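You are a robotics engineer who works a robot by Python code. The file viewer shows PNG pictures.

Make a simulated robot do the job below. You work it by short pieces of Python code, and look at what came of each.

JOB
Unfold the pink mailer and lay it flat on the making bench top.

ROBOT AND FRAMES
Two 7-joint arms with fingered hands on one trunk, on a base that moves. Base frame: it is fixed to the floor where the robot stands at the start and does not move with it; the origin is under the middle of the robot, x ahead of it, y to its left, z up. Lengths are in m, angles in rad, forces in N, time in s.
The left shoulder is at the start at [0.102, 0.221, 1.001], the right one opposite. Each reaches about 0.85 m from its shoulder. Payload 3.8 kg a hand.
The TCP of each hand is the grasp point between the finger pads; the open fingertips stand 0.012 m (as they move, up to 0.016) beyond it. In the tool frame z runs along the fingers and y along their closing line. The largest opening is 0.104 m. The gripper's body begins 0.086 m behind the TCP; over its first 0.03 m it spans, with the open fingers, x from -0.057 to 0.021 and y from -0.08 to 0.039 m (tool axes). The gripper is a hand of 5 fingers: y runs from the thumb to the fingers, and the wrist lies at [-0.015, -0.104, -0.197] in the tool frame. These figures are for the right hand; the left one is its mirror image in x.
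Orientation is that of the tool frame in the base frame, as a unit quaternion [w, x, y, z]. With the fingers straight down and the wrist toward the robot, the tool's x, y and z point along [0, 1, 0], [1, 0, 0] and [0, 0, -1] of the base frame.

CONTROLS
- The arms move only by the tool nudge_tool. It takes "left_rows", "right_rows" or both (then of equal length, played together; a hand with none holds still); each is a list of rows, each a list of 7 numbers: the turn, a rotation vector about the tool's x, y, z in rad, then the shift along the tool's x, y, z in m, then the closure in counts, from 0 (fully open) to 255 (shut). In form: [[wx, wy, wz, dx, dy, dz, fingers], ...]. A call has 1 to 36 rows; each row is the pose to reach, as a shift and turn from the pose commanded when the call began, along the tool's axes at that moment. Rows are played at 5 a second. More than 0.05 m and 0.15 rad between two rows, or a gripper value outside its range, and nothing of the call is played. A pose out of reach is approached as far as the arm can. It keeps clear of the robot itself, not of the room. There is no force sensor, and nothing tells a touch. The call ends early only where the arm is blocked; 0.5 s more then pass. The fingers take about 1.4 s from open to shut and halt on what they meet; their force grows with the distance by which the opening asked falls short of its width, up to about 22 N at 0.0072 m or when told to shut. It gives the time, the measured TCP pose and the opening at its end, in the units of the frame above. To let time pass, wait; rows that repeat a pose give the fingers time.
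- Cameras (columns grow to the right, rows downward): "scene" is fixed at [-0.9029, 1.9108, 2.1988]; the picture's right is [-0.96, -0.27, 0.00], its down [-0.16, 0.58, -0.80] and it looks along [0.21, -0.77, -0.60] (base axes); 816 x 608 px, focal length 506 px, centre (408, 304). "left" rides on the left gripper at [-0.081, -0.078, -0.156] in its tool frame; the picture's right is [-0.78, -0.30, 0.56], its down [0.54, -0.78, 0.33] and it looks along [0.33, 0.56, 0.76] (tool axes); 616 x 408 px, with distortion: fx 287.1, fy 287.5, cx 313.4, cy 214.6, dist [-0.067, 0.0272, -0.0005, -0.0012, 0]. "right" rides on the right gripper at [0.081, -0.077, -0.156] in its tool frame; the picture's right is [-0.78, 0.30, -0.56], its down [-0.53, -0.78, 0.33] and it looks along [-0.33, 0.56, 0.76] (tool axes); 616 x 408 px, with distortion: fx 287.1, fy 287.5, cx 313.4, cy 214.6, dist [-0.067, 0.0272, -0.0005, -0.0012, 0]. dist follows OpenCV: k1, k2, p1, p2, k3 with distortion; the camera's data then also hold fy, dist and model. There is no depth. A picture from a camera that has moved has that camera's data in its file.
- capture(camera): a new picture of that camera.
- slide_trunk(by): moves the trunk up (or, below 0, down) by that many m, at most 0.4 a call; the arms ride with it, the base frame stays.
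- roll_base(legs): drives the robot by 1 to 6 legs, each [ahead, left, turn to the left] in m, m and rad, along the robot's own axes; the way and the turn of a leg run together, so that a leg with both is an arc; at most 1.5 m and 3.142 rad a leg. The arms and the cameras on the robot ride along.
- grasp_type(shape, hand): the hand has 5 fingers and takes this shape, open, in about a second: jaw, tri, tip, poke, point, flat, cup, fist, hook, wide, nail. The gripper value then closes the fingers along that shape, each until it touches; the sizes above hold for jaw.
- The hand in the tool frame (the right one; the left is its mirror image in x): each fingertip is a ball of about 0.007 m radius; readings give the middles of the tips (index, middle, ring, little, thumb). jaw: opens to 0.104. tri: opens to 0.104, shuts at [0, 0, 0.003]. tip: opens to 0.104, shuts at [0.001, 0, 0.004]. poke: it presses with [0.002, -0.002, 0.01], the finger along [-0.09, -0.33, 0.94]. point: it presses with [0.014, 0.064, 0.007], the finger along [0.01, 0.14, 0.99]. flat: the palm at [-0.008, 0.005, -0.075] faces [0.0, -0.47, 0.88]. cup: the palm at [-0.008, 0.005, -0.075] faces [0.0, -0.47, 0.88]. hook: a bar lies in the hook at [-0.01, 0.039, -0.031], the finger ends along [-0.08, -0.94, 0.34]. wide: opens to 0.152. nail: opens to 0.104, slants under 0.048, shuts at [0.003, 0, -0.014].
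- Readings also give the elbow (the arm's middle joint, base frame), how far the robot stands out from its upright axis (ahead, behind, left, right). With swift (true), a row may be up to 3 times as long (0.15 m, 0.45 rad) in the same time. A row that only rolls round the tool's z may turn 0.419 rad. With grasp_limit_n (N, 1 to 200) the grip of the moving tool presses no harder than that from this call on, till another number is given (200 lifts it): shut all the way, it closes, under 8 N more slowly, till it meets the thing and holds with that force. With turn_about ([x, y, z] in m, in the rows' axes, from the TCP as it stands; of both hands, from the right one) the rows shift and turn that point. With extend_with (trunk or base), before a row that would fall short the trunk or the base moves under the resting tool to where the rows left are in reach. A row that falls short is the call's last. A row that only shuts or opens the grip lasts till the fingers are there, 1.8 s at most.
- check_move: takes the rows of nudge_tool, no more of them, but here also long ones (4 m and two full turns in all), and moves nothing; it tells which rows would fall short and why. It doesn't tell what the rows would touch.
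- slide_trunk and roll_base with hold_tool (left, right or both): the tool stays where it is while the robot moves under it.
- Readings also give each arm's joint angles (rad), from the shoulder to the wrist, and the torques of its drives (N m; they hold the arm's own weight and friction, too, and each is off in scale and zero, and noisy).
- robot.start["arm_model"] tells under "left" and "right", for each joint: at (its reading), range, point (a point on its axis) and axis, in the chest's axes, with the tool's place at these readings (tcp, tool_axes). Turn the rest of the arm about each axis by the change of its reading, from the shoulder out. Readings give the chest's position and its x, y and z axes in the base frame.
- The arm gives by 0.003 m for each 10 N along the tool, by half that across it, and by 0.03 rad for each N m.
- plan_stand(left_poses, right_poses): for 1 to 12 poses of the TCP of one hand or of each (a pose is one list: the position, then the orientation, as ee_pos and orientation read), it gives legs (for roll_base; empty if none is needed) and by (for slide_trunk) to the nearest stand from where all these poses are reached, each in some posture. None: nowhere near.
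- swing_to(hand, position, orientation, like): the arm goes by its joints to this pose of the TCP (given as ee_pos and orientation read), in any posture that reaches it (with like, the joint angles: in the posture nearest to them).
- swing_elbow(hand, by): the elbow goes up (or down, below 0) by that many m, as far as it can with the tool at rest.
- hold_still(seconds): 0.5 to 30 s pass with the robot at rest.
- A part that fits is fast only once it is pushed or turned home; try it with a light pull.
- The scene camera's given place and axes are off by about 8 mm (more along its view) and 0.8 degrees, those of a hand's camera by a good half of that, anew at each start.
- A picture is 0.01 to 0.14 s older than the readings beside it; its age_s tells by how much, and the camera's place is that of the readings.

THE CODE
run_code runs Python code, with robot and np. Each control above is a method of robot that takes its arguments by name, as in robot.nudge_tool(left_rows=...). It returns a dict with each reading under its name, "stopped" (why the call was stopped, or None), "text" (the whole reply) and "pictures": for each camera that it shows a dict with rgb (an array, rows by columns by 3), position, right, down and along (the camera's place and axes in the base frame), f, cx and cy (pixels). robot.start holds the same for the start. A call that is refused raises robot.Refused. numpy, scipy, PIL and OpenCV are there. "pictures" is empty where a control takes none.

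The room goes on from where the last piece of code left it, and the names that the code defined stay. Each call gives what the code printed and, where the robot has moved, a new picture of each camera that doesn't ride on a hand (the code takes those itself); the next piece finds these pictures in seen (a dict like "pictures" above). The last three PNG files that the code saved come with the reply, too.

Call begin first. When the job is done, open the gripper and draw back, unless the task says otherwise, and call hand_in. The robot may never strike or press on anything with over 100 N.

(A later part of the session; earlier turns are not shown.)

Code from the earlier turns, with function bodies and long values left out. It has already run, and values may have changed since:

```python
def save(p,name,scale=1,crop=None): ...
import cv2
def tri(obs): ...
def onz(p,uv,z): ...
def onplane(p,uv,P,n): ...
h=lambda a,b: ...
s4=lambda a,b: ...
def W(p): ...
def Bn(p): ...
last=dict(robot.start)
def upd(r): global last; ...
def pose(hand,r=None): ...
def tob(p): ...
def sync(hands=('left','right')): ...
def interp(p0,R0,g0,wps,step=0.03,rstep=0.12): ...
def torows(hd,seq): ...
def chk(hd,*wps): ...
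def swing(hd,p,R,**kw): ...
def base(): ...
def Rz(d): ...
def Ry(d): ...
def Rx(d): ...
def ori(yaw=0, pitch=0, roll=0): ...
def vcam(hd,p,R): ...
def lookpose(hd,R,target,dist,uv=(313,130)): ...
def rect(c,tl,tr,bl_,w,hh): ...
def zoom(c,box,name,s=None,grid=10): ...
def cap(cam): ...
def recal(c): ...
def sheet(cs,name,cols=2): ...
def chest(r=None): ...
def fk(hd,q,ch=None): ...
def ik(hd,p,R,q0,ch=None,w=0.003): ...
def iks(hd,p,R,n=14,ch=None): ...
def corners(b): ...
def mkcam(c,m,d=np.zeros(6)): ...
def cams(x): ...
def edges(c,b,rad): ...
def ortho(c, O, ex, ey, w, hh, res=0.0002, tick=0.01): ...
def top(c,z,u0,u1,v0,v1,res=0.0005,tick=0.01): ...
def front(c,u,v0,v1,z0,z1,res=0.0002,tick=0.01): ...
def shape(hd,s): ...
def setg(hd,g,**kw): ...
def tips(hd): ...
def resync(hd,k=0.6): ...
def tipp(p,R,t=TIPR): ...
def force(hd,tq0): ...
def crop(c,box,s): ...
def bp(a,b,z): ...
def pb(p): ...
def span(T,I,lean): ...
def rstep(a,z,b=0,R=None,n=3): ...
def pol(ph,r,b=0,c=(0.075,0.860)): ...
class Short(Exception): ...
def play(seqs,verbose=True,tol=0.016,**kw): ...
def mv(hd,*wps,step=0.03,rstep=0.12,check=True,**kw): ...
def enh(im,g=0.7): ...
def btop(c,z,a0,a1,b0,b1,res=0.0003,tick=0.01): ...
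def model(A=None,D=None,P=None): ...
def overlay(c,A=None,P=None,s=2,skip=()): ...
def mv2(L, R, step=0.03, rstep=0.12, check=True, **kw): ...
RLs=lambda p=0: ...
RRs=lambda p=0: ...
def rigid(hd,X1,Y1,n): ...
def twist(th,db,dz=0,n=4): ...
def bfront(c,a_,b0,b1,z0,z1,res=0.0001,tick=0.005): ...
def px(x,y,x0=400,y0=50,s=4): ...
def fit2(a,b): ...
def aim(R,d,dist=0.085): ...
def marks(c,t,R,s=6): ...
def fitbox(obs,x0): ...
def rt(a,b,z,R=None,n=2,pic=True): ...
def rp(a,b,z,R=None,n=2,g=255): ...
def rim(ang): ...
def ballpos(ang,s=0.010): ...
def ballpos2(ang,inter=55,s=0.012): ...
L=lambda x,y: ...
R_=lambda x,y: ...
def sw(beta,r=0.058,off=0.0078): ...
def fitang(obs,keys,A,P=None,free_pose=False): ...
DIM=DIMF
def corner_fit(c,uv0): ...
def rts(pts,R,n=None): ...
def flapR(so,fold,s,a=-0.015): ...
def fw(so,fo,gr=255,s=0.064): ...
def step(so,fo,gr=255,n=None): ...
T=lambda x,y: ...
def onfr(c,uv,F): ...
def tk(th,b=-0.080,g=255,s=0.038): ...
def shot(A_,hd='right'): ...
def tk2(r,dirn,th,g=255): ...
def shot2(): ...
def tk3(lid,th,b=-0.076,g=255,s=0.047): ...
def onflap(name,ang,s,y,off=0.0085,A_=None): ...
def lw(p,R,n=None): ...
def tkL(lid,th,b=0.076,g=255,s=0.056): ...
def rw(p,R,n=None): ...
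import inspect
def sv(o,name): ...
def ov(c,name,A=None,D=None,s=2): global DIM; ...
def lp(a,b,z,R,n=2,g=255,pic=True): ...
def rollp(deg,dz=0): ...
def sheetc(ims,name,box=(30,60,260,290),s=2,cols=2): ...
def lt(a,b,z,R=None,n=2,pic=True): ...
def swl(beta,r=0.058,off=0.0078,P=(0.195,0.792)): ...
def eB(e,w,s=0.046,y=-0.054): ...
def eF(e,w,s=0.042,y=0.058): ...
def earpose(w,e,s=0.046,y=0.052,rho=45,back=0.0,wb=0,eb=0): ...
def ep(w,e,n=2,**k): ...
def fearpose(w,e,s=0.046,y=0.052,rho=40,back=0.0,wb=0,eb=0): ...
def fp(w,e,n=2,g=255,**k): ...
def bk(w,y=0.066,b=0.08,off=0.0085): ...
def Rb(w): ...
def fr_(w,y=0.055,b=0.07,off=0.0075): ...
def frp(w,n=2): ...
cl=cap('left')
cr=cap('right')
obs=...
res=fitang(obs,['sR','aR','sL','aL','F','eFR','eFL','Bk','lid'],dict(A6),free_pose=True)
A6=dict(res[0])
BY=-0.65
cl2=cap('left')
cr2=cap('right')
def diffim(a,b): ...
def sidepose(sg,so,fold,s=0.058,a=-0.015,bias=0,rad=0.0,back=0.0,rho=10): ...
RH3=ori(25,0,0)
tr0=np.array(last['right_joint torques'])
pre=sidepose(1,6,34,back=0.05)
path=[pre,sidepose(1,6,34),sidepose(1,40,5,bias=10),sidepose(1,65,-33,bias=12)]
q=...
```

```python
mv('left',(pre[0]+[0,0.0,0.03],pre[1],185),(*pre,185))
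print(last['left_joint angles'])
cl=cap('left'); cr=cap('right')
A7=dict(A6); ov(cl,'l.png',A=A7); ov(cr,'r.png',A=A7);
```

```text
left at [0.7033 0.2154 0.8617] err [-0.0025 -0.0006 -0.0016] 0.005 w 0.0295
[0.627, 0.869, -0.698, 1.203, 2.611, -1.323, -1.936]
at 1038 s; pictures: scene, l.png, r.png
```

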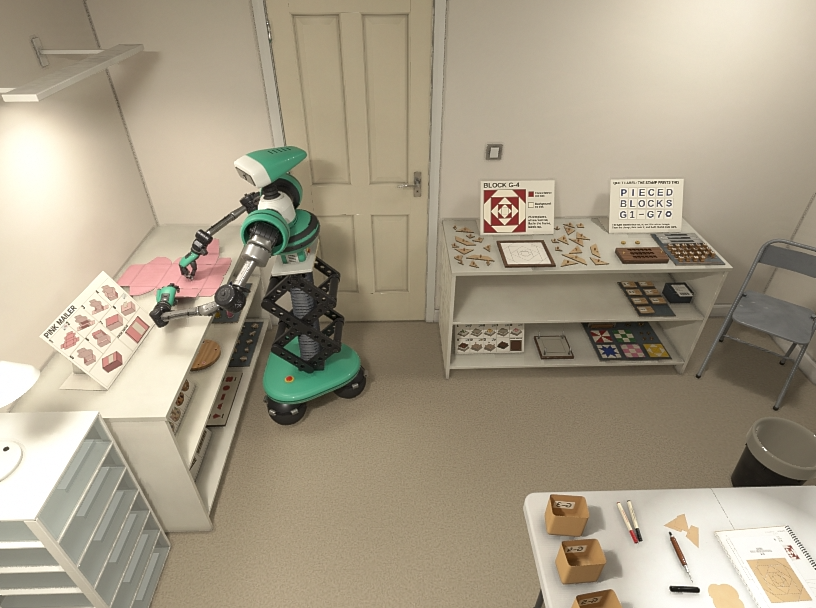

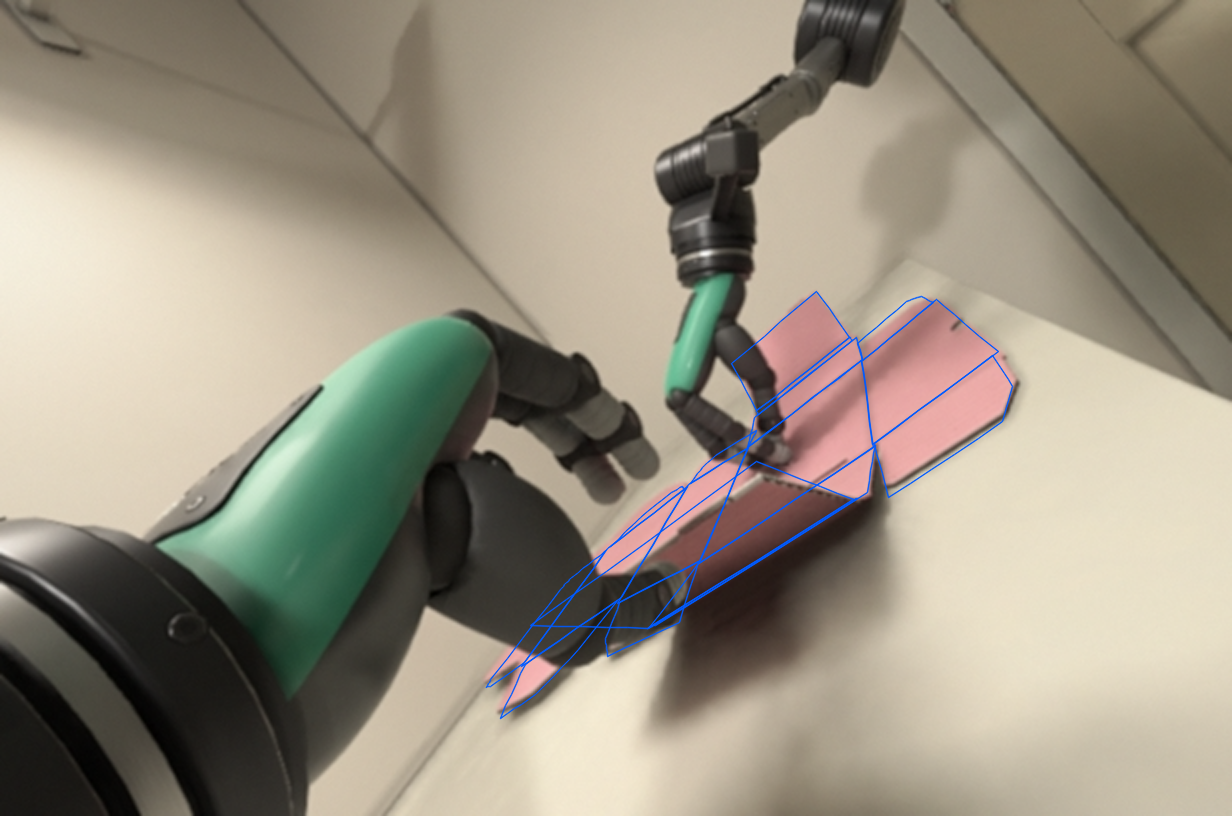

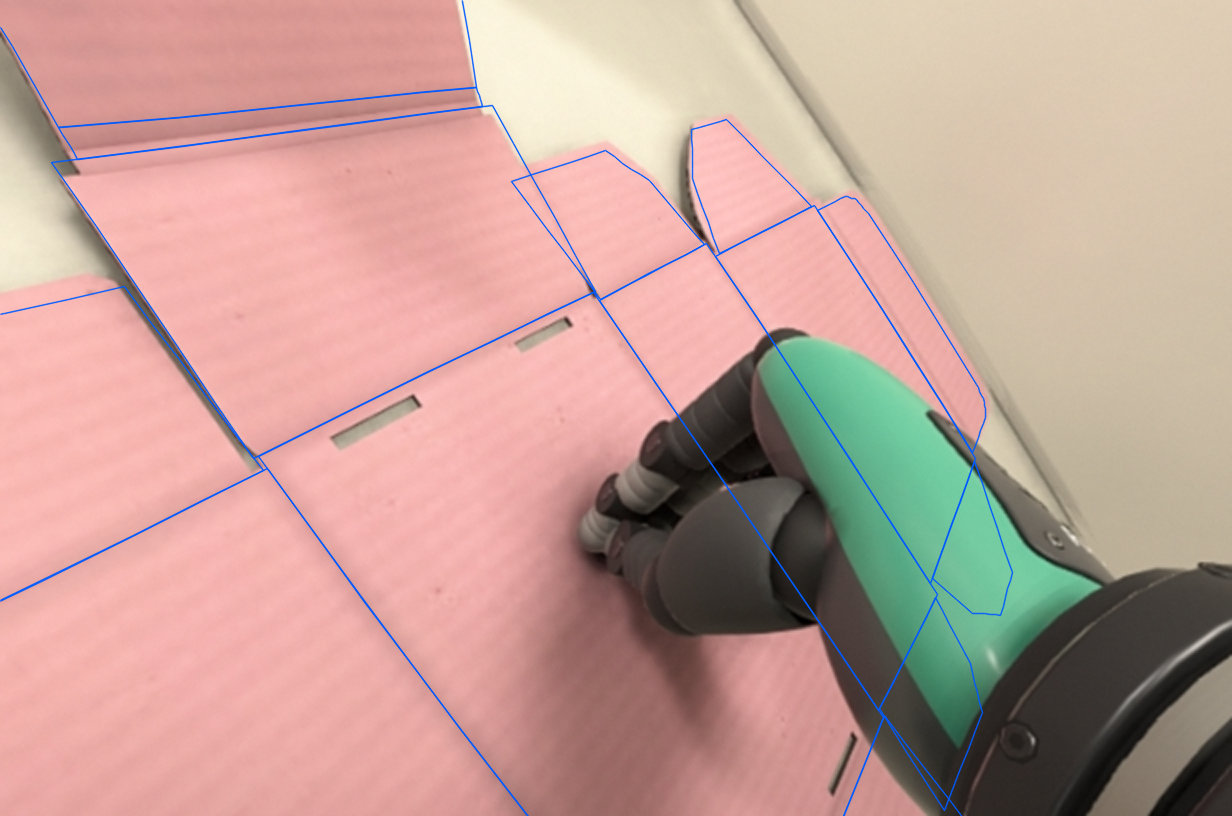

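```python
upd(robot.swing_elbow(hand='left',by=-0.06)); print(last['left_joint angles'])
offL=np.array([0.002,0,0.001])
def sl(so,fold,n=2,g=255,**k):
    P=sidepose(1,so,fold,**k); return (P[0]+offL,P[1],g,n)
mv('left',sl(5,34,2,185,back=0.025),sl(5,34,3,185))
t0=np.array(last['left_joint torques'])
setg('left',255,grasp_limit_n=200)
print(last['left_fingertips'],force('left',t0))
ims=[cap('left'),cap('right')]
mv('left',sl(12,30,bias=3),sl(20,24,bias=6),sl(28,16,bias=9),sl(35,8,bias=12))
print(last['left_fingertips'],force('left',t0),last['left_joint angles'])
cl=cap('left'); cr=cap('right'); 
A7=dict(A6); A7.update(sL=35,aL=4,iL=4)
ov(cl,'l.png',A=A7); ov(cr,'r.png',A=A7); sheet(ims,'s.png')
```

```text
[0.452, 0.576, -0.141, 1.203, 2.119, -1.524, -1.728]
left at [0.7153 0.1783 0.8288] err [-0.0007 -0.0007 -0.0016] 0.006 w 0.0295
[[-0.0062, 0.0044, 0.0037], [0.0082, 0.0044, 0.0042], [0.0254, -0.007, -0.0609], [0.0356, -0.008, -0.0672], [0.0003, -0.0082, 0.0016]] [-1.  -0.8  0.5]
left at [0.7134 0.159  0.874 ] err [-0.0024 -0.0016 -0.0016] 0.005 w 0.0
[[-0.0052, 0.0046, 0.0036], [0.009, 0.0049, 0.0034], [0.0256, -0.0037, -0.0663], [0.0376, -0.0059, -0.0702], [0.0016, -0.0076, 0.0018]] [-3.1 -0.5 -2.6] [0.471, 0.443, -0.143, 1.178, 2.15, -1.497, -1.726]
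at 1045 s; pictures: scene, l.png, r.png, s.png
```

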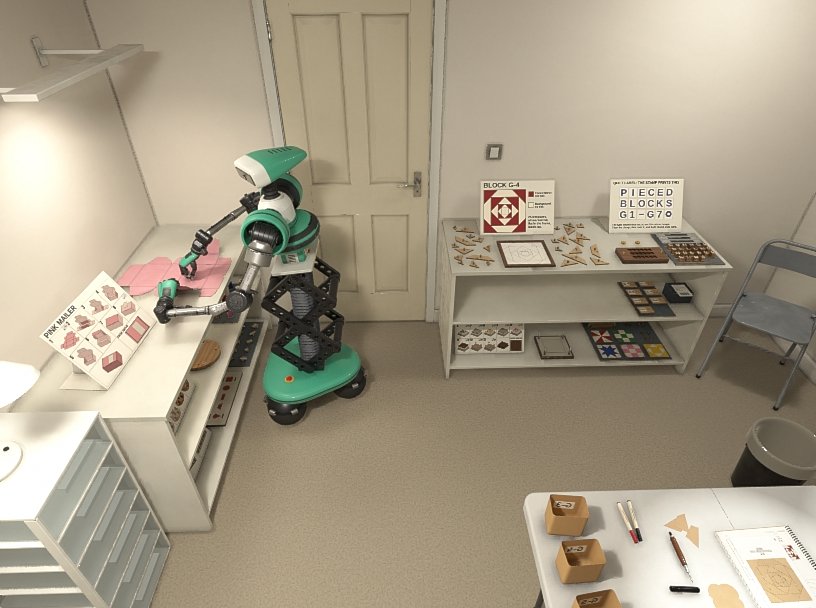

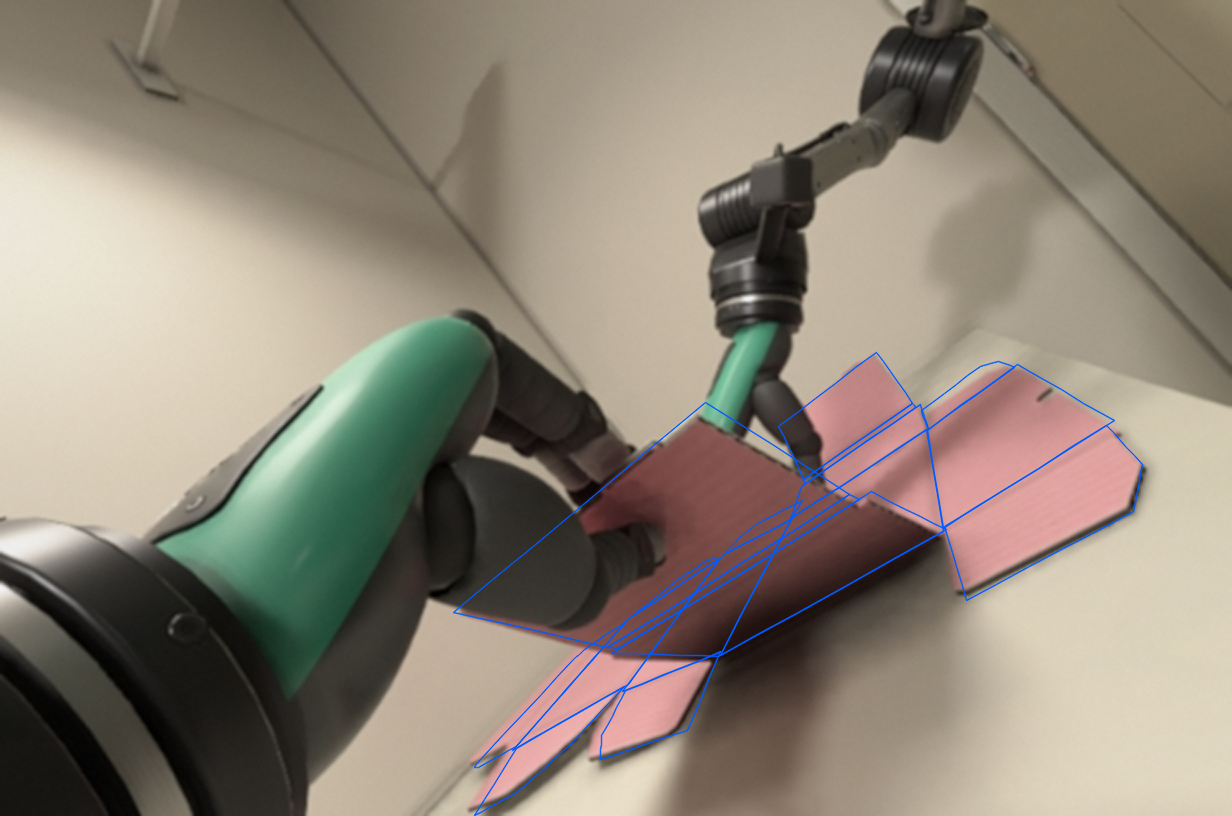

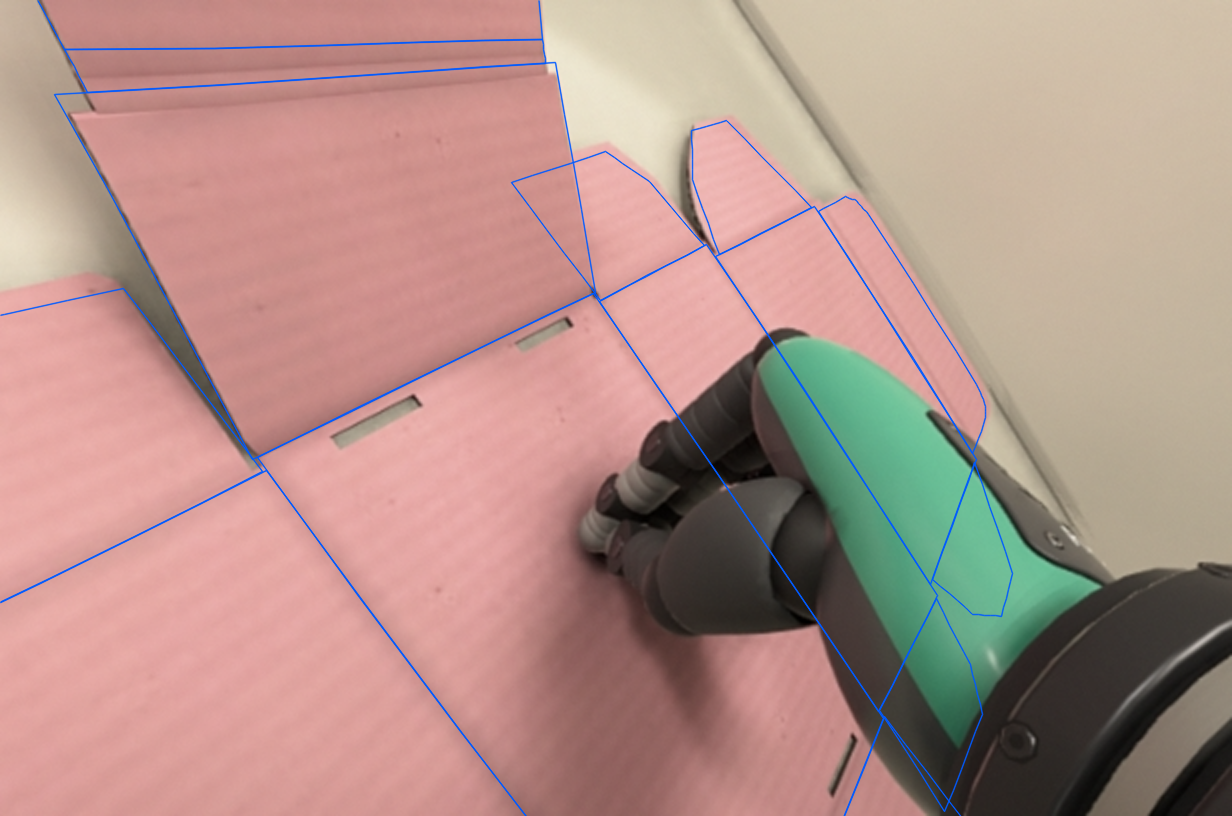

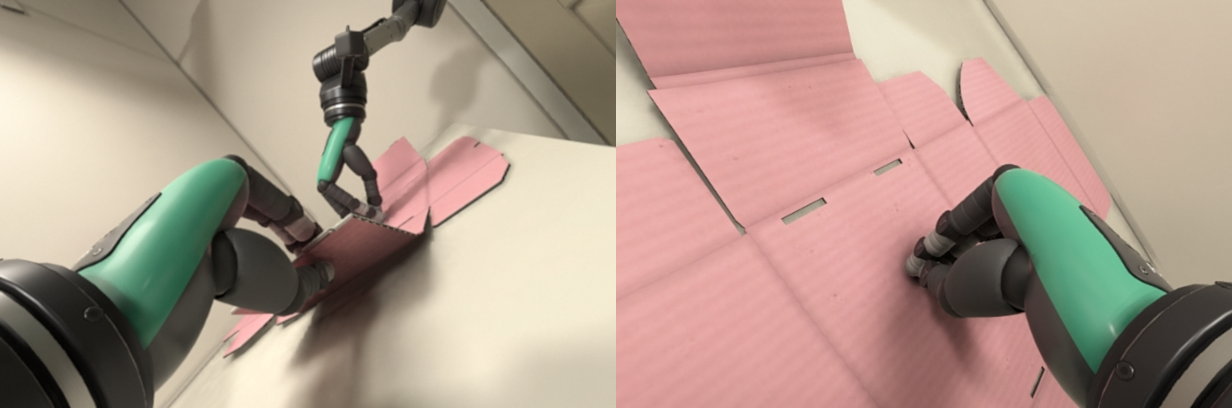

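```python
mv('left',sl(42,0,bias=15,rad=0.0015),sl(47,-7,bias=16,rad=0.0015),sl(53,-15,bias=15,rad=0.001))
print(last['left_fingertips'],force('left',t0),last['left_joint angles'])
cl=cap('left'); cr=cap('right'); 
A7=dict(A6); A7.update(sL=53,aL=-7.5,iL=-7.5)
ov(cl,'l.png',A=A7); ov(cr,'r.png',A=A7);
```

```text
left at [0.7153 0.1452 0.8901] err [-0.0003 -0.0008 -0.0016] 0.006 w 0.0
[[-0.0101, 0.0048, 0.0046], [0.0075, 0.0048, 0.0037], [0.0256, -0.0037, -0.0663], [0.0376, -0.0059, -0.0702], [0.0016, -0.0076, 0.0018]] [-1.6  2.4 -2.5] [0.459, 0.379, -0.108, 1.159, 2.218, -1.511, -1.733]
at 1046 s; pictures: scene, l.png, r.png
```

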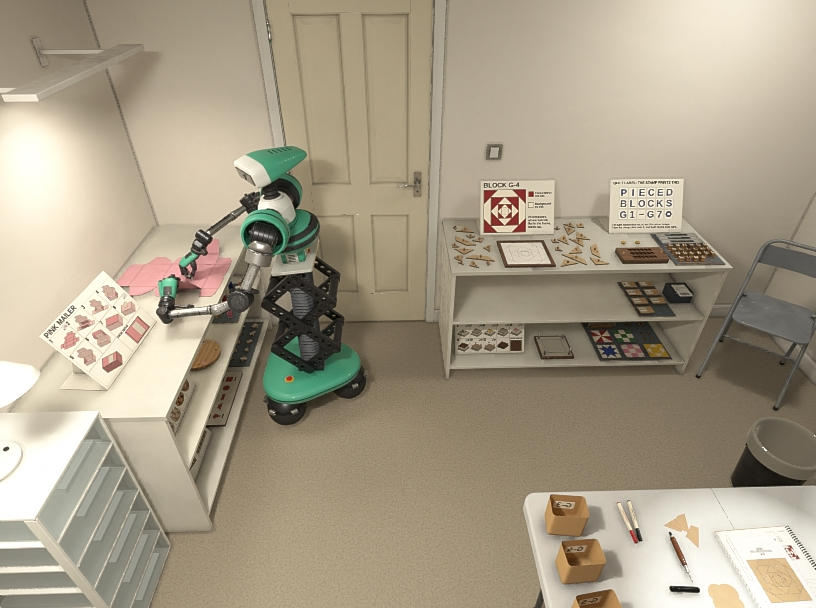

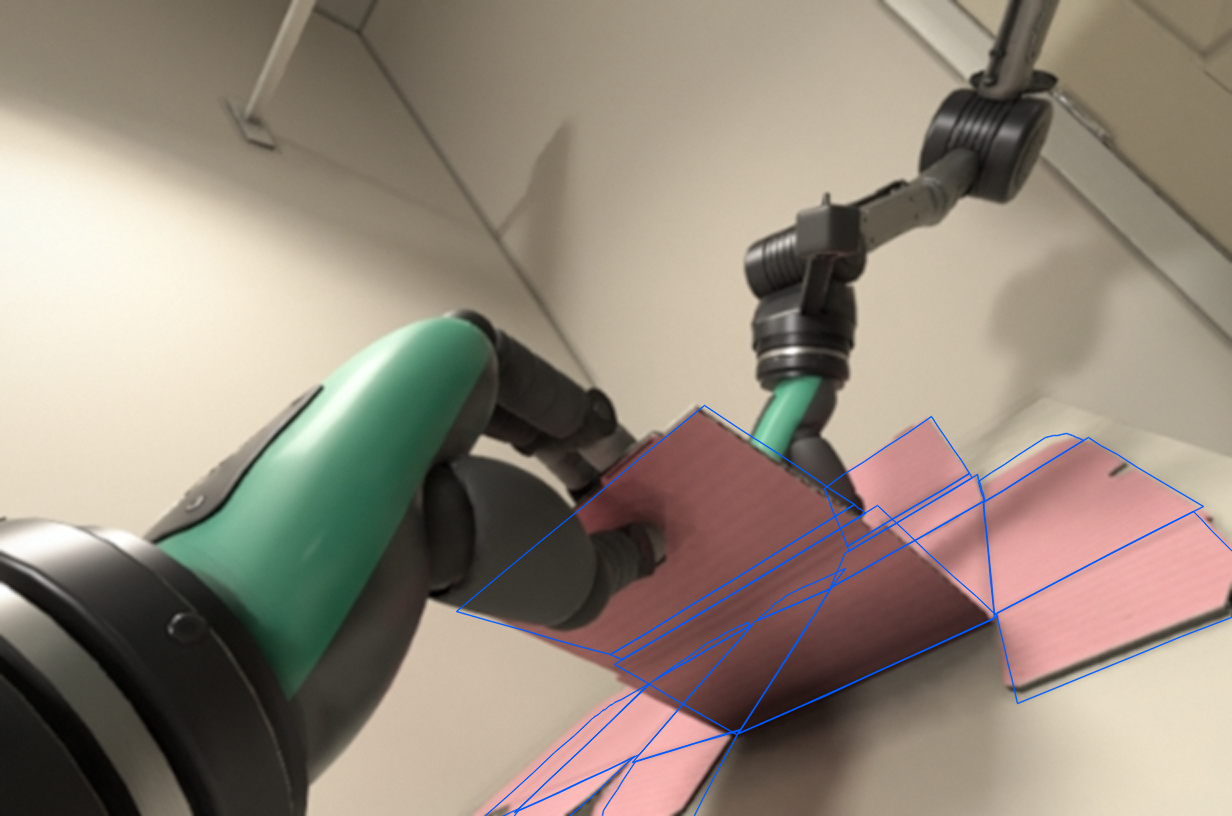

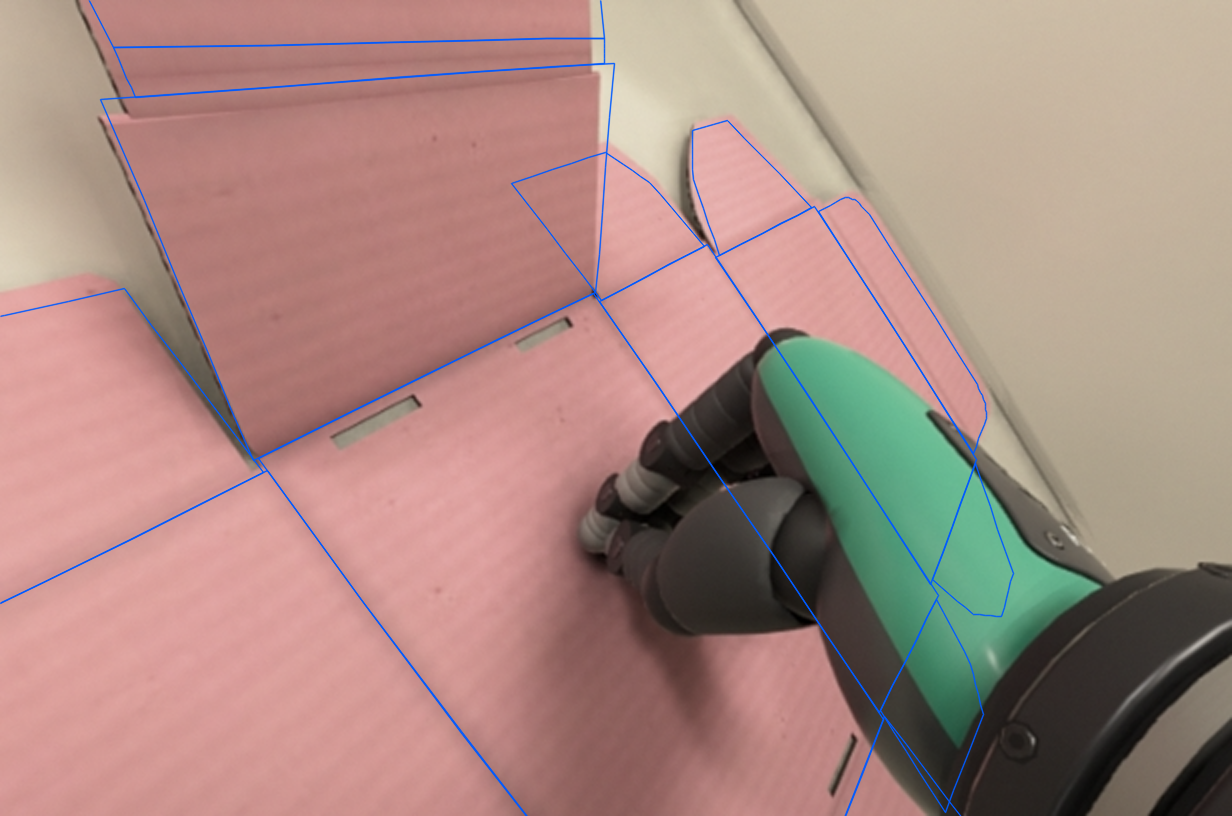

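```python
mv('left',sl(58,-22,bias=15),sl(63,-29,bias=14,rad=-0.0005))
print(last['left_fingertips'],force('left',t0),last['left_joint angles'])
cl=cap('left'); cr=cap('right'); 
DIMS=dict(DIM); DIMS['hs']=0.080; DIMS['hi']=0.079
A7=dict(A6); A7.update(sL=62,aL=-13,iL=-13)
ov(cl,'l.png',A=A7,D=DIMS); ov(cr,'r.png',A=A7,D=DIMS);
```

```text
left at [0.7143 0.1348 0.8951] err [-0.0012 -0.     -0.0001] 0.007 w 0.0
[[-0.0101, 0.0048, 0.0046], [0.0095, 0.0047, 0.0041], [0.0256, -0.0037, -0.0663], [0.0376, -0.0059, -0.0702], [0.0016, -0.0076, 0.0018]] [-1.3  6.5  1.5] [0.456, 0.344, -0.101, 1.15, 2.239, -1.515, -1.742]
at 1047 s; pictures: scene, l.png, r.png
```

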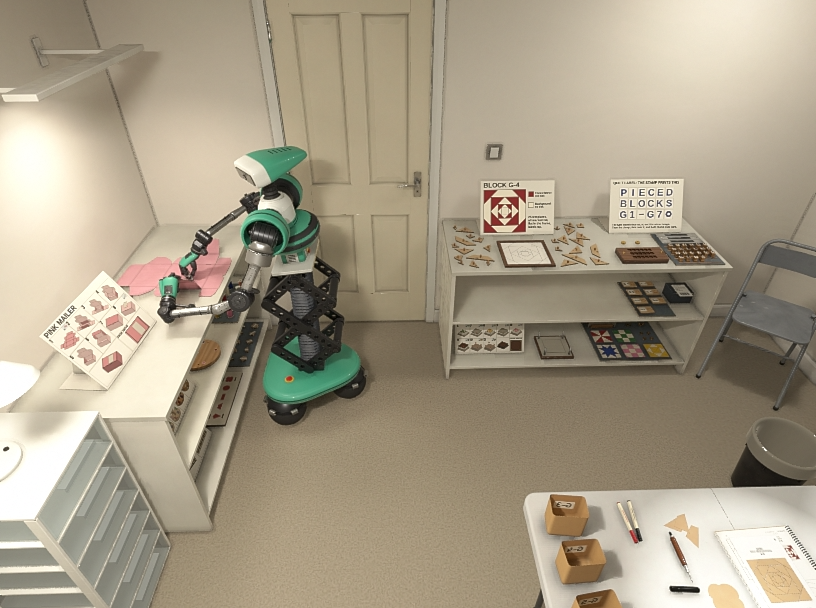

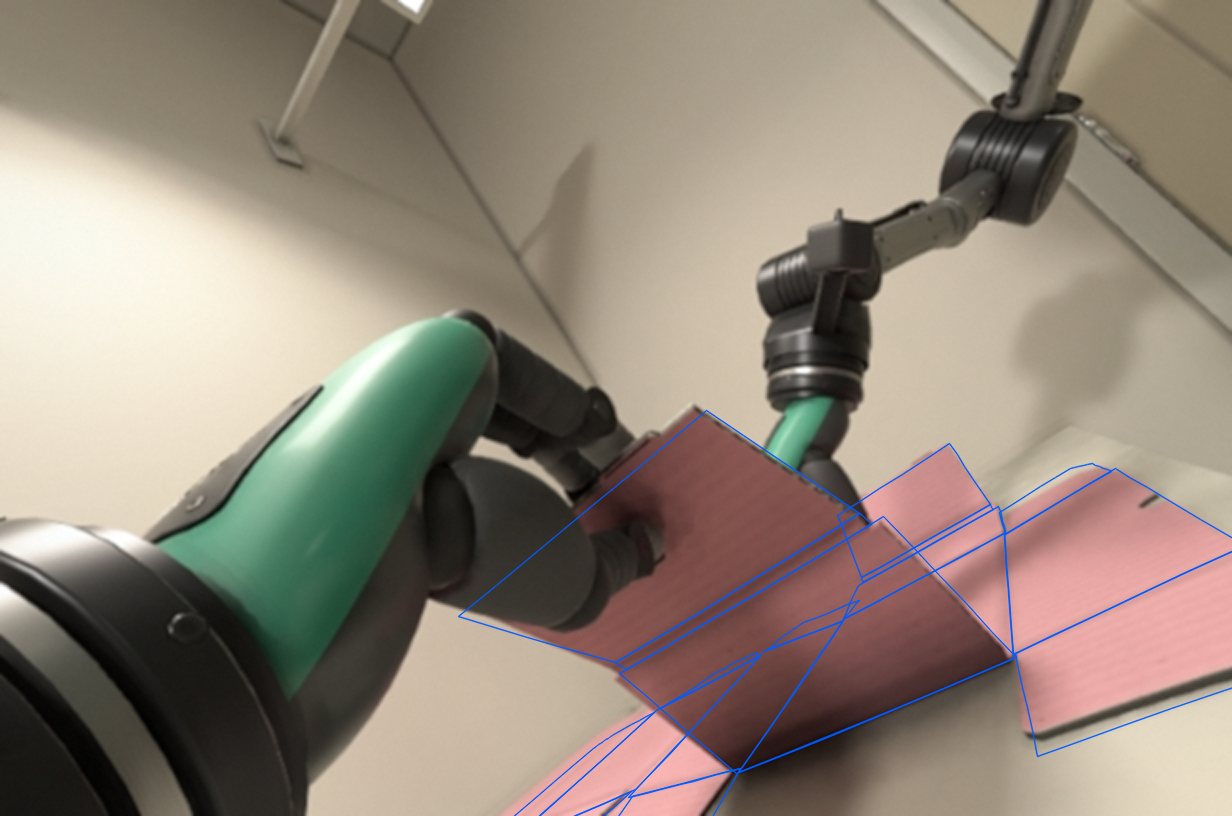

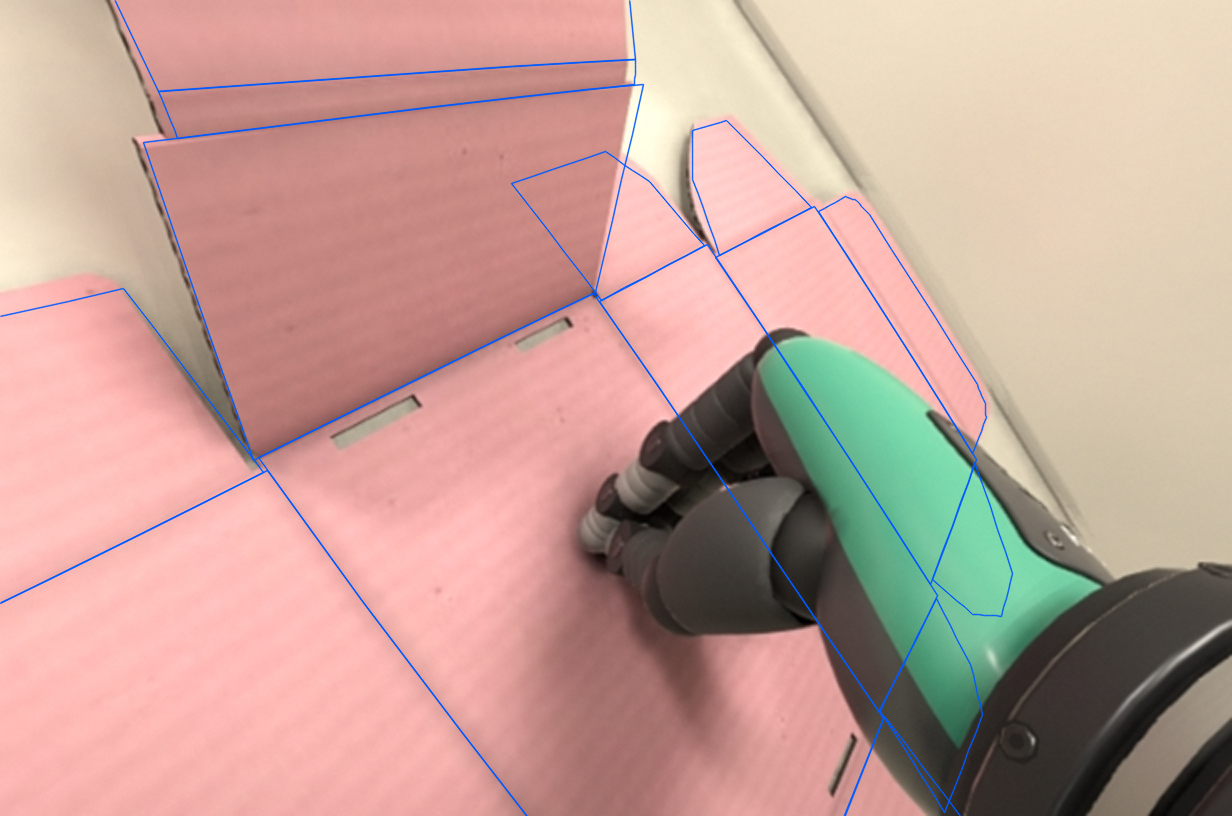

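```python
DIM['hs']=0.0805; DIM['hi']=0.079
# keep the same grip point: pinch distance was 0.083+0.058
def sl(so,fold,n=2,g=255,**k):
    P=sidepose(1,so,fold,s=0.0605,**k); return (P[0]+offL,P[1],g,n)
mv('left',sl(64,-20,bias=10),sl(65,-10,bias=7),sl(68,-2,bias=5),sl(72,3,bias=4),sl(76,4,bias=4))
print(last['left_fingertips'],force('left',t0),last['left_joint angles'])
def outpose(sg,so,s=0.055,a=-0.048,eps=22,back=0.0):
    r=np.radians
    e=np.array([0,sg*np.cos(r(so)),np.sin(r(so))]); y=np.array([0,sg*np.sin(r(so)),-np.cos(r(so))])
    p=np.array([a,sg*0.113,0.783])+s*e
    z=np.cos(r(eps))*np.array([1.,0,0])-np.sin(r(eps))*e
    return bp(*(p-back*z)),Rz(BY)@np.column_stack([np.cross(y,z),y,z])
for P in [outpose(1,75,back=0.06),outpose(1,75)]:
    print(P[0].round(3),'cam',(P[0]+P[1]@np.array([0.081,-0.077,-0.156])).round(3)); iks('right',*P)
cl=cap('left'); cr=cap('right'); 
A7=dict(A6); A7.update(sL=75,aL=10,iL=-6)
ov(cl,'l.png',A=A7); ov(cr,'r.png',A=A7);
```

```text
left at [0.7149 0.0763 0.926 ] err [ 0.0001  0.0001 -0.0025] 0.005 w 0.0
[[-0.0101, 0.0035, 0.0044], [0.0095, 0.0047, 0.0041], [0.0256, -0.0037, -0.0663], [0.0376, -0.0059, -0.0702], [0.0002, -0.0067, 0.0024]] [-10.9   5.2  -5.7] [0.773, 0.586, -0.565, 1.723, 1.478, -1.295, -0.983]
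[0.624 0.066 0.858] cam [ 0.448 -0.011  0.862]
   [ 0.3   0.42 -1.07  2.17 -0.3  -0.96 -0.82] margin 0.35 elbow [ 0.32 -0.31  0.9 ]
[0.68  0.059 0.836] cam [ 0.504 -0.017  0.84 ]
   [ 0.44  0.43 -1.07  2.   -0.2  -0.85 -0.77] margin 0.52 elbow [ 0.36 -0.31  0.91]
at 1050 s; pictures: scene, l.png, r.png
```

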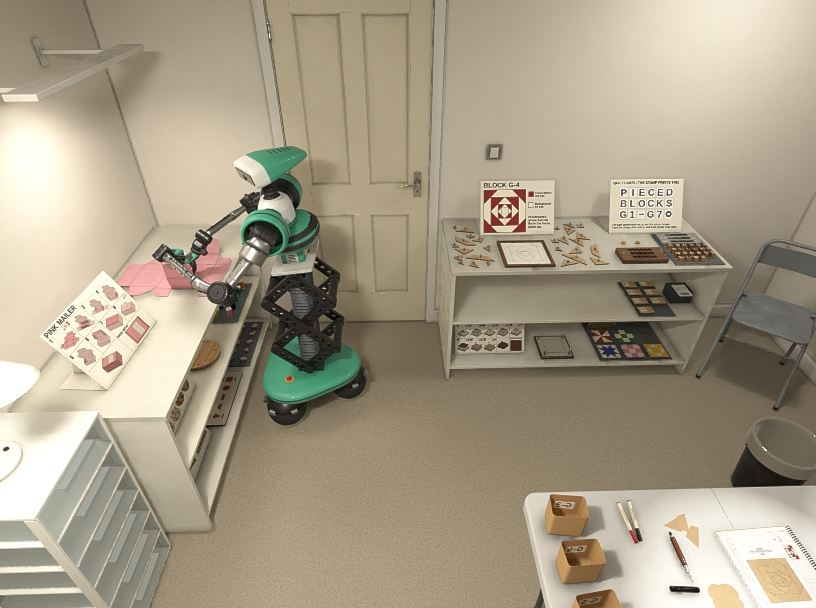

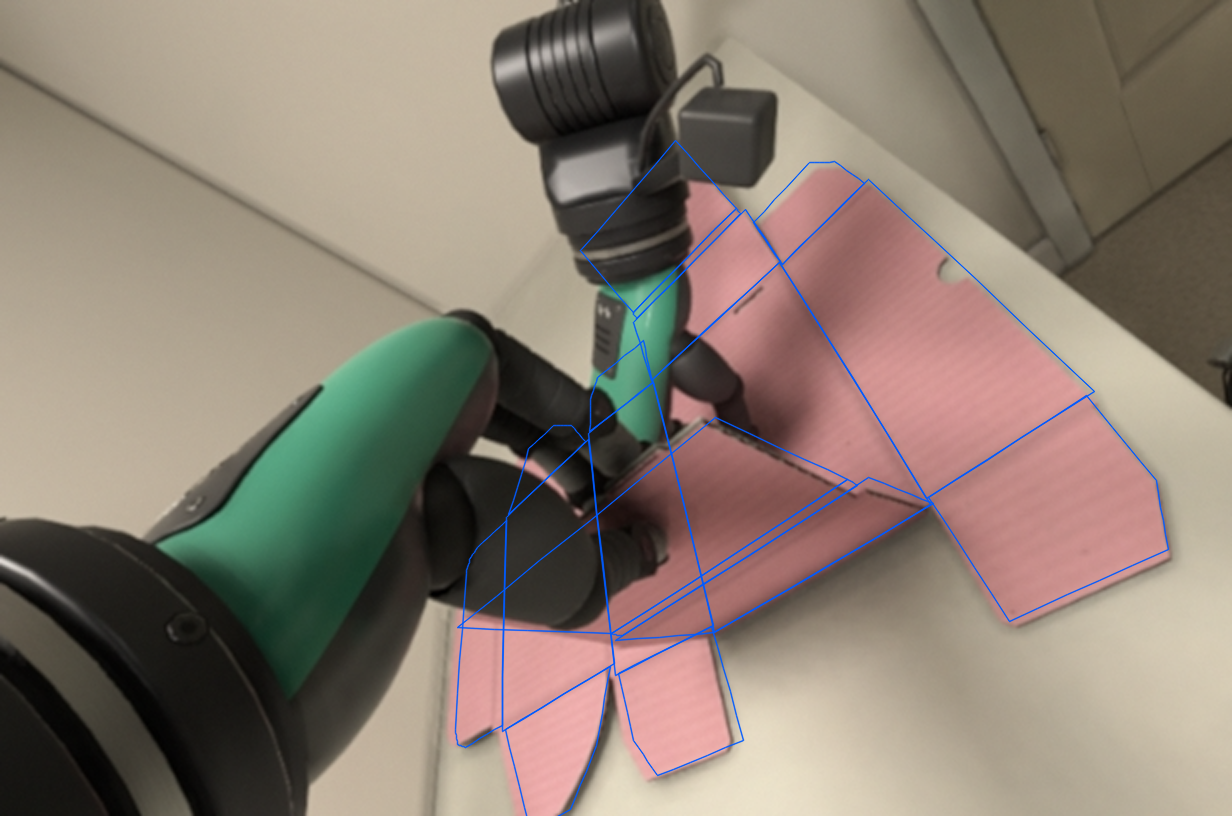

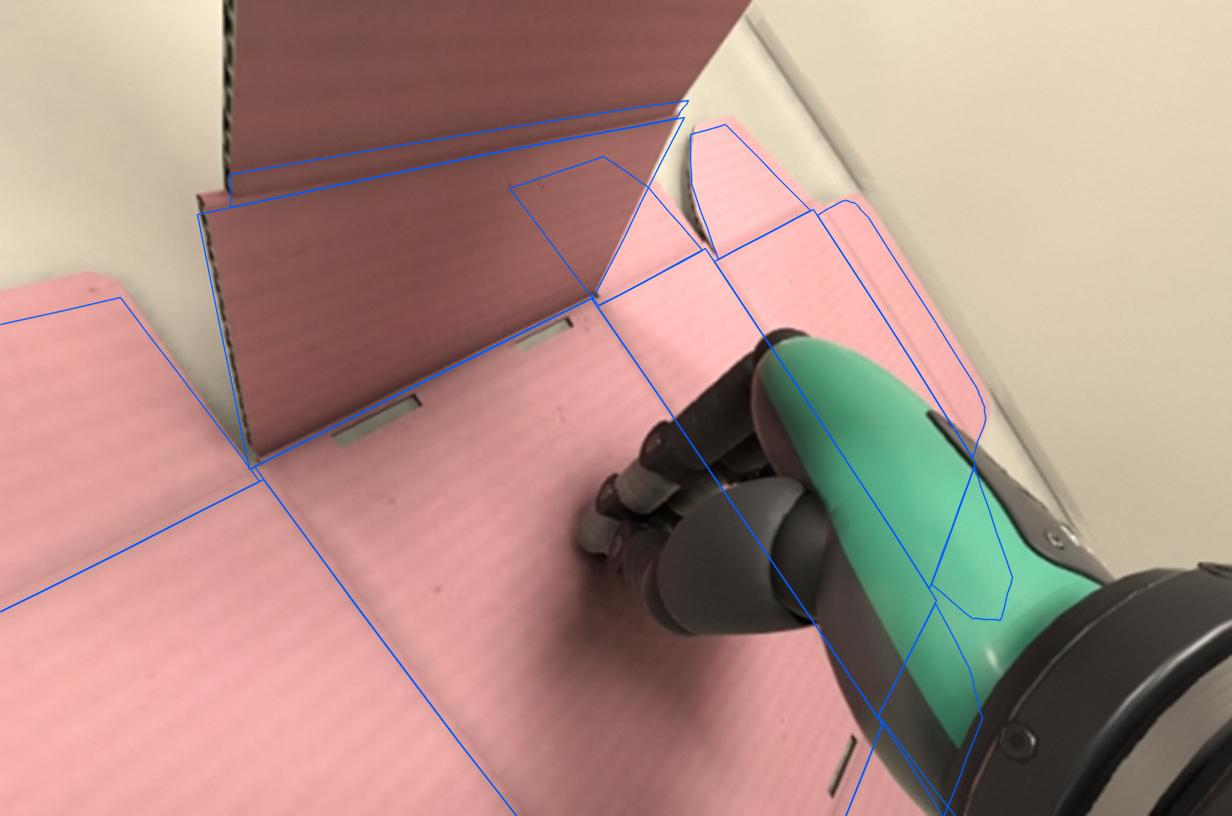

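```python
mv('left',sl(76,4,bias=4,rad=-0.0015))
mv('right',(bp(0,0.03,0.815),RH3,255),(bp(-0.02,-0.04,0.87),RH3,255))
shape('right','tri'); setg('right',185)
pre=outpose(1,75,back=0.065)
from scipy.spatial.transform import Rotation as Rot, Slerp
def mid(Ra,Rb,t): return Slerp([0,1],Rot.from_matrix([Ra,Rb]))(t).as_matrix()
wps=[(bp(-0.07,-0.01,0.89),mid(RH3,pre[1],0.5),185),(pre[0]+np.array([-0.01,-0.06,0.02]),pre[1],185),(*pre,185)]
chk('right',*wps,(*outpose(1,75),185))
mv('right',*wps)
print(last['right_joint angles'])
cl=cap('left'); cr=cap('right'); 
ov(cl,'l.png',A=A7); ov(cr,'r.png',A=A7);
```

```text
left at [0.7147 0.0764 0.9259] err [-0.0001  0.0005 -0.0012] 0.003 w 0.0
right at [ 0.7077 -0.1102  0.8715] err [ 0.0019 -0.0021  0.0015] 0.003 w 0.0002
every row is in reach
right fingertips at the last pose, as now bent (base frame): [[0.627, 0.277, 0.82], [0.631, 0.283, 0.836], [0.589, 0.253, 0.879], [0.587, 0.255, 0.892], [0.639, 0.245, 0.838]]
right at [0.6225 0.0658 0.8586] err [ 0.0031 -0.0005 -0.001 ] 0.007 w 0.0273
[1.145, 0.527, -1.808, 2.185, -0.229, -1.173, -0.063]
at 1059 s; pictures: scene, l.png, r.png
```

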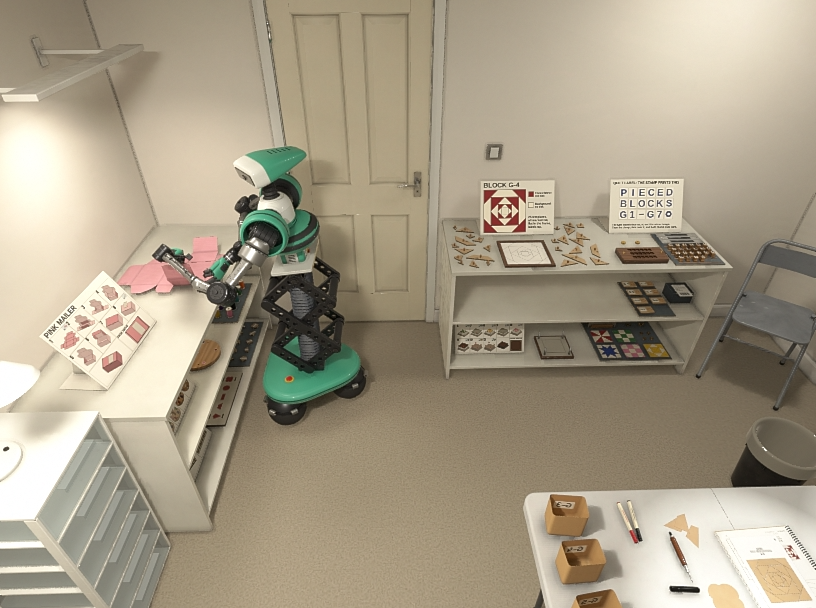

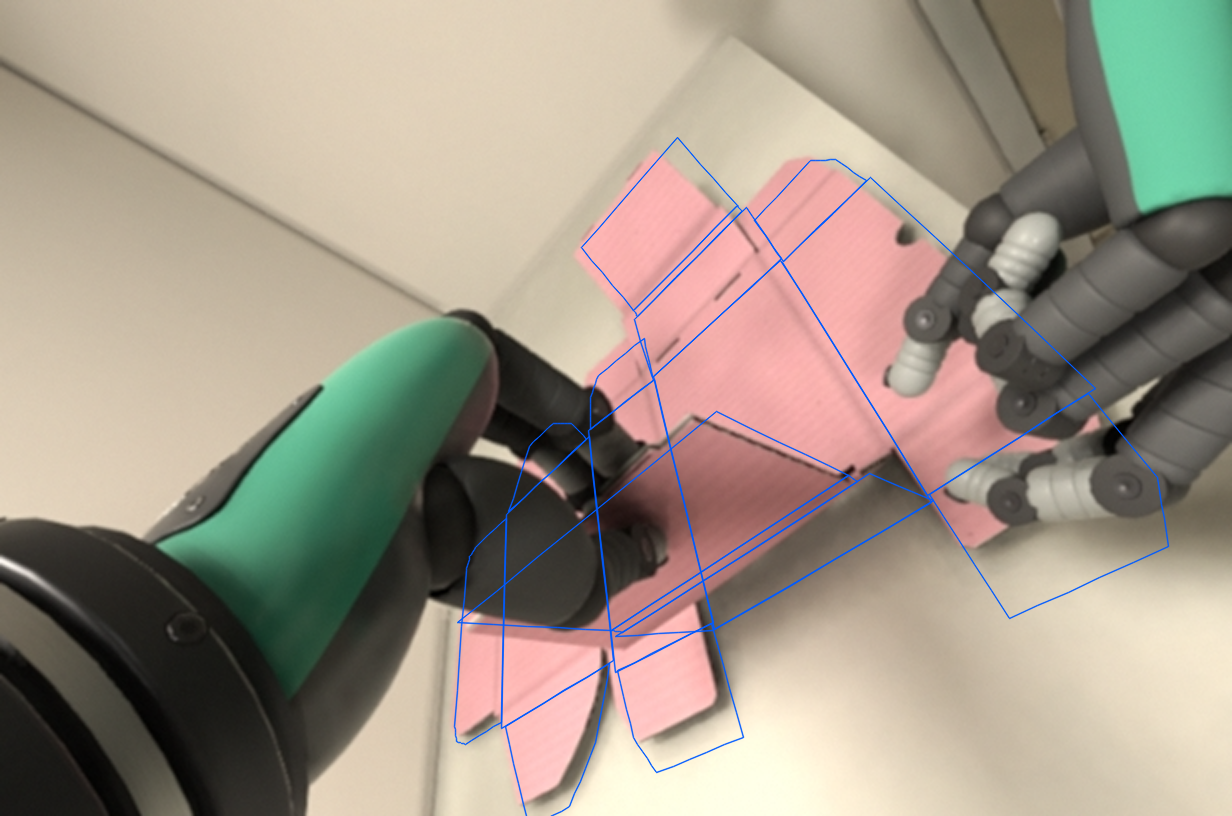

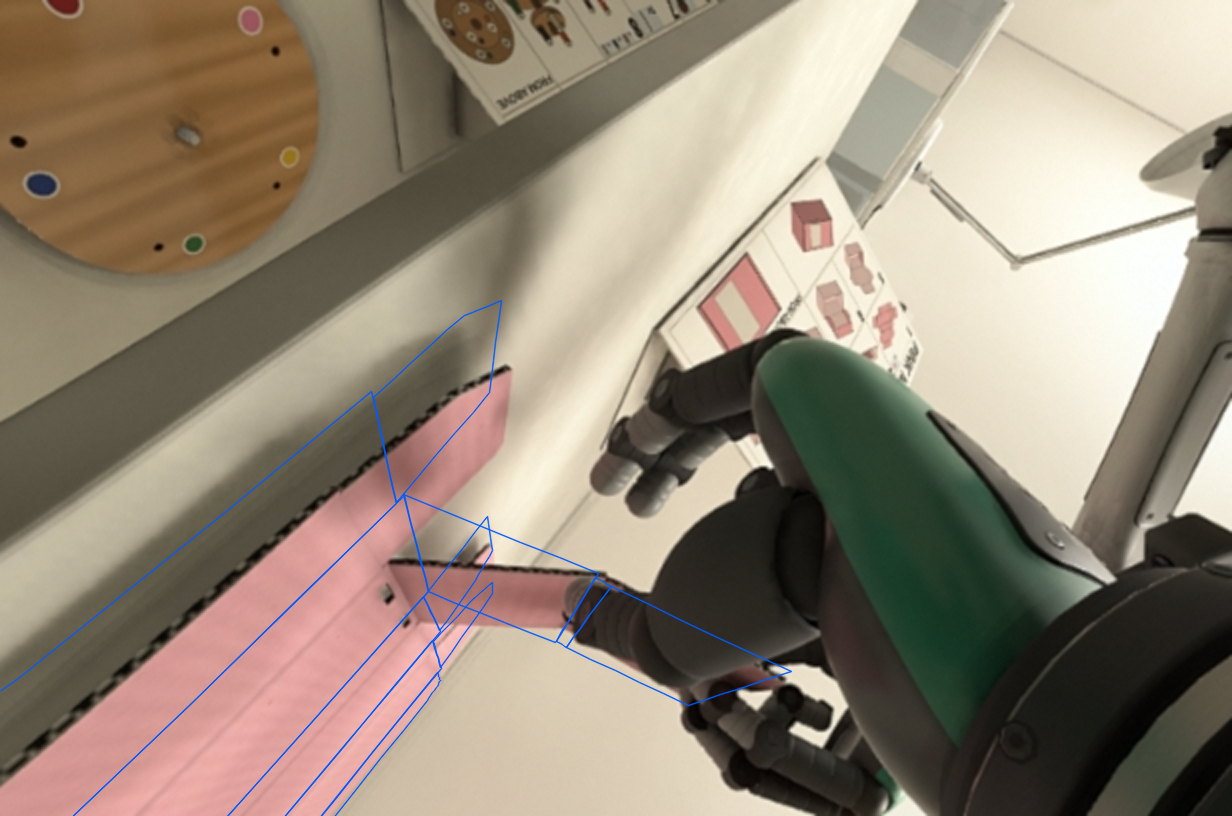

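```python
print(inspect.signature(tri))
save(cl,'l.png',6,(340,180,500,290)); save(cr,'r.png',6,(170,240,340,350))
for a_,b_ in [((893,452),(389,563)),((853,470),(600,574)),((692,417),(786,682))]:
    try: print(tri([(cl,h(*a_)),(cr,h(*b_))]))
    except Exception as e: print('E',e)
```

```text
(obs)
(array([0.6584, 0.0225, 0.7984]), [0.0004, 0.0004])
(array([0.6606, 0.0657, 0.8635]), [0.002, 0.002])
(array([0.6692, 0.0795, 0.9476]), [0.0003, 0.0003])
at 1059 s; pictures: l.png, r.png
```

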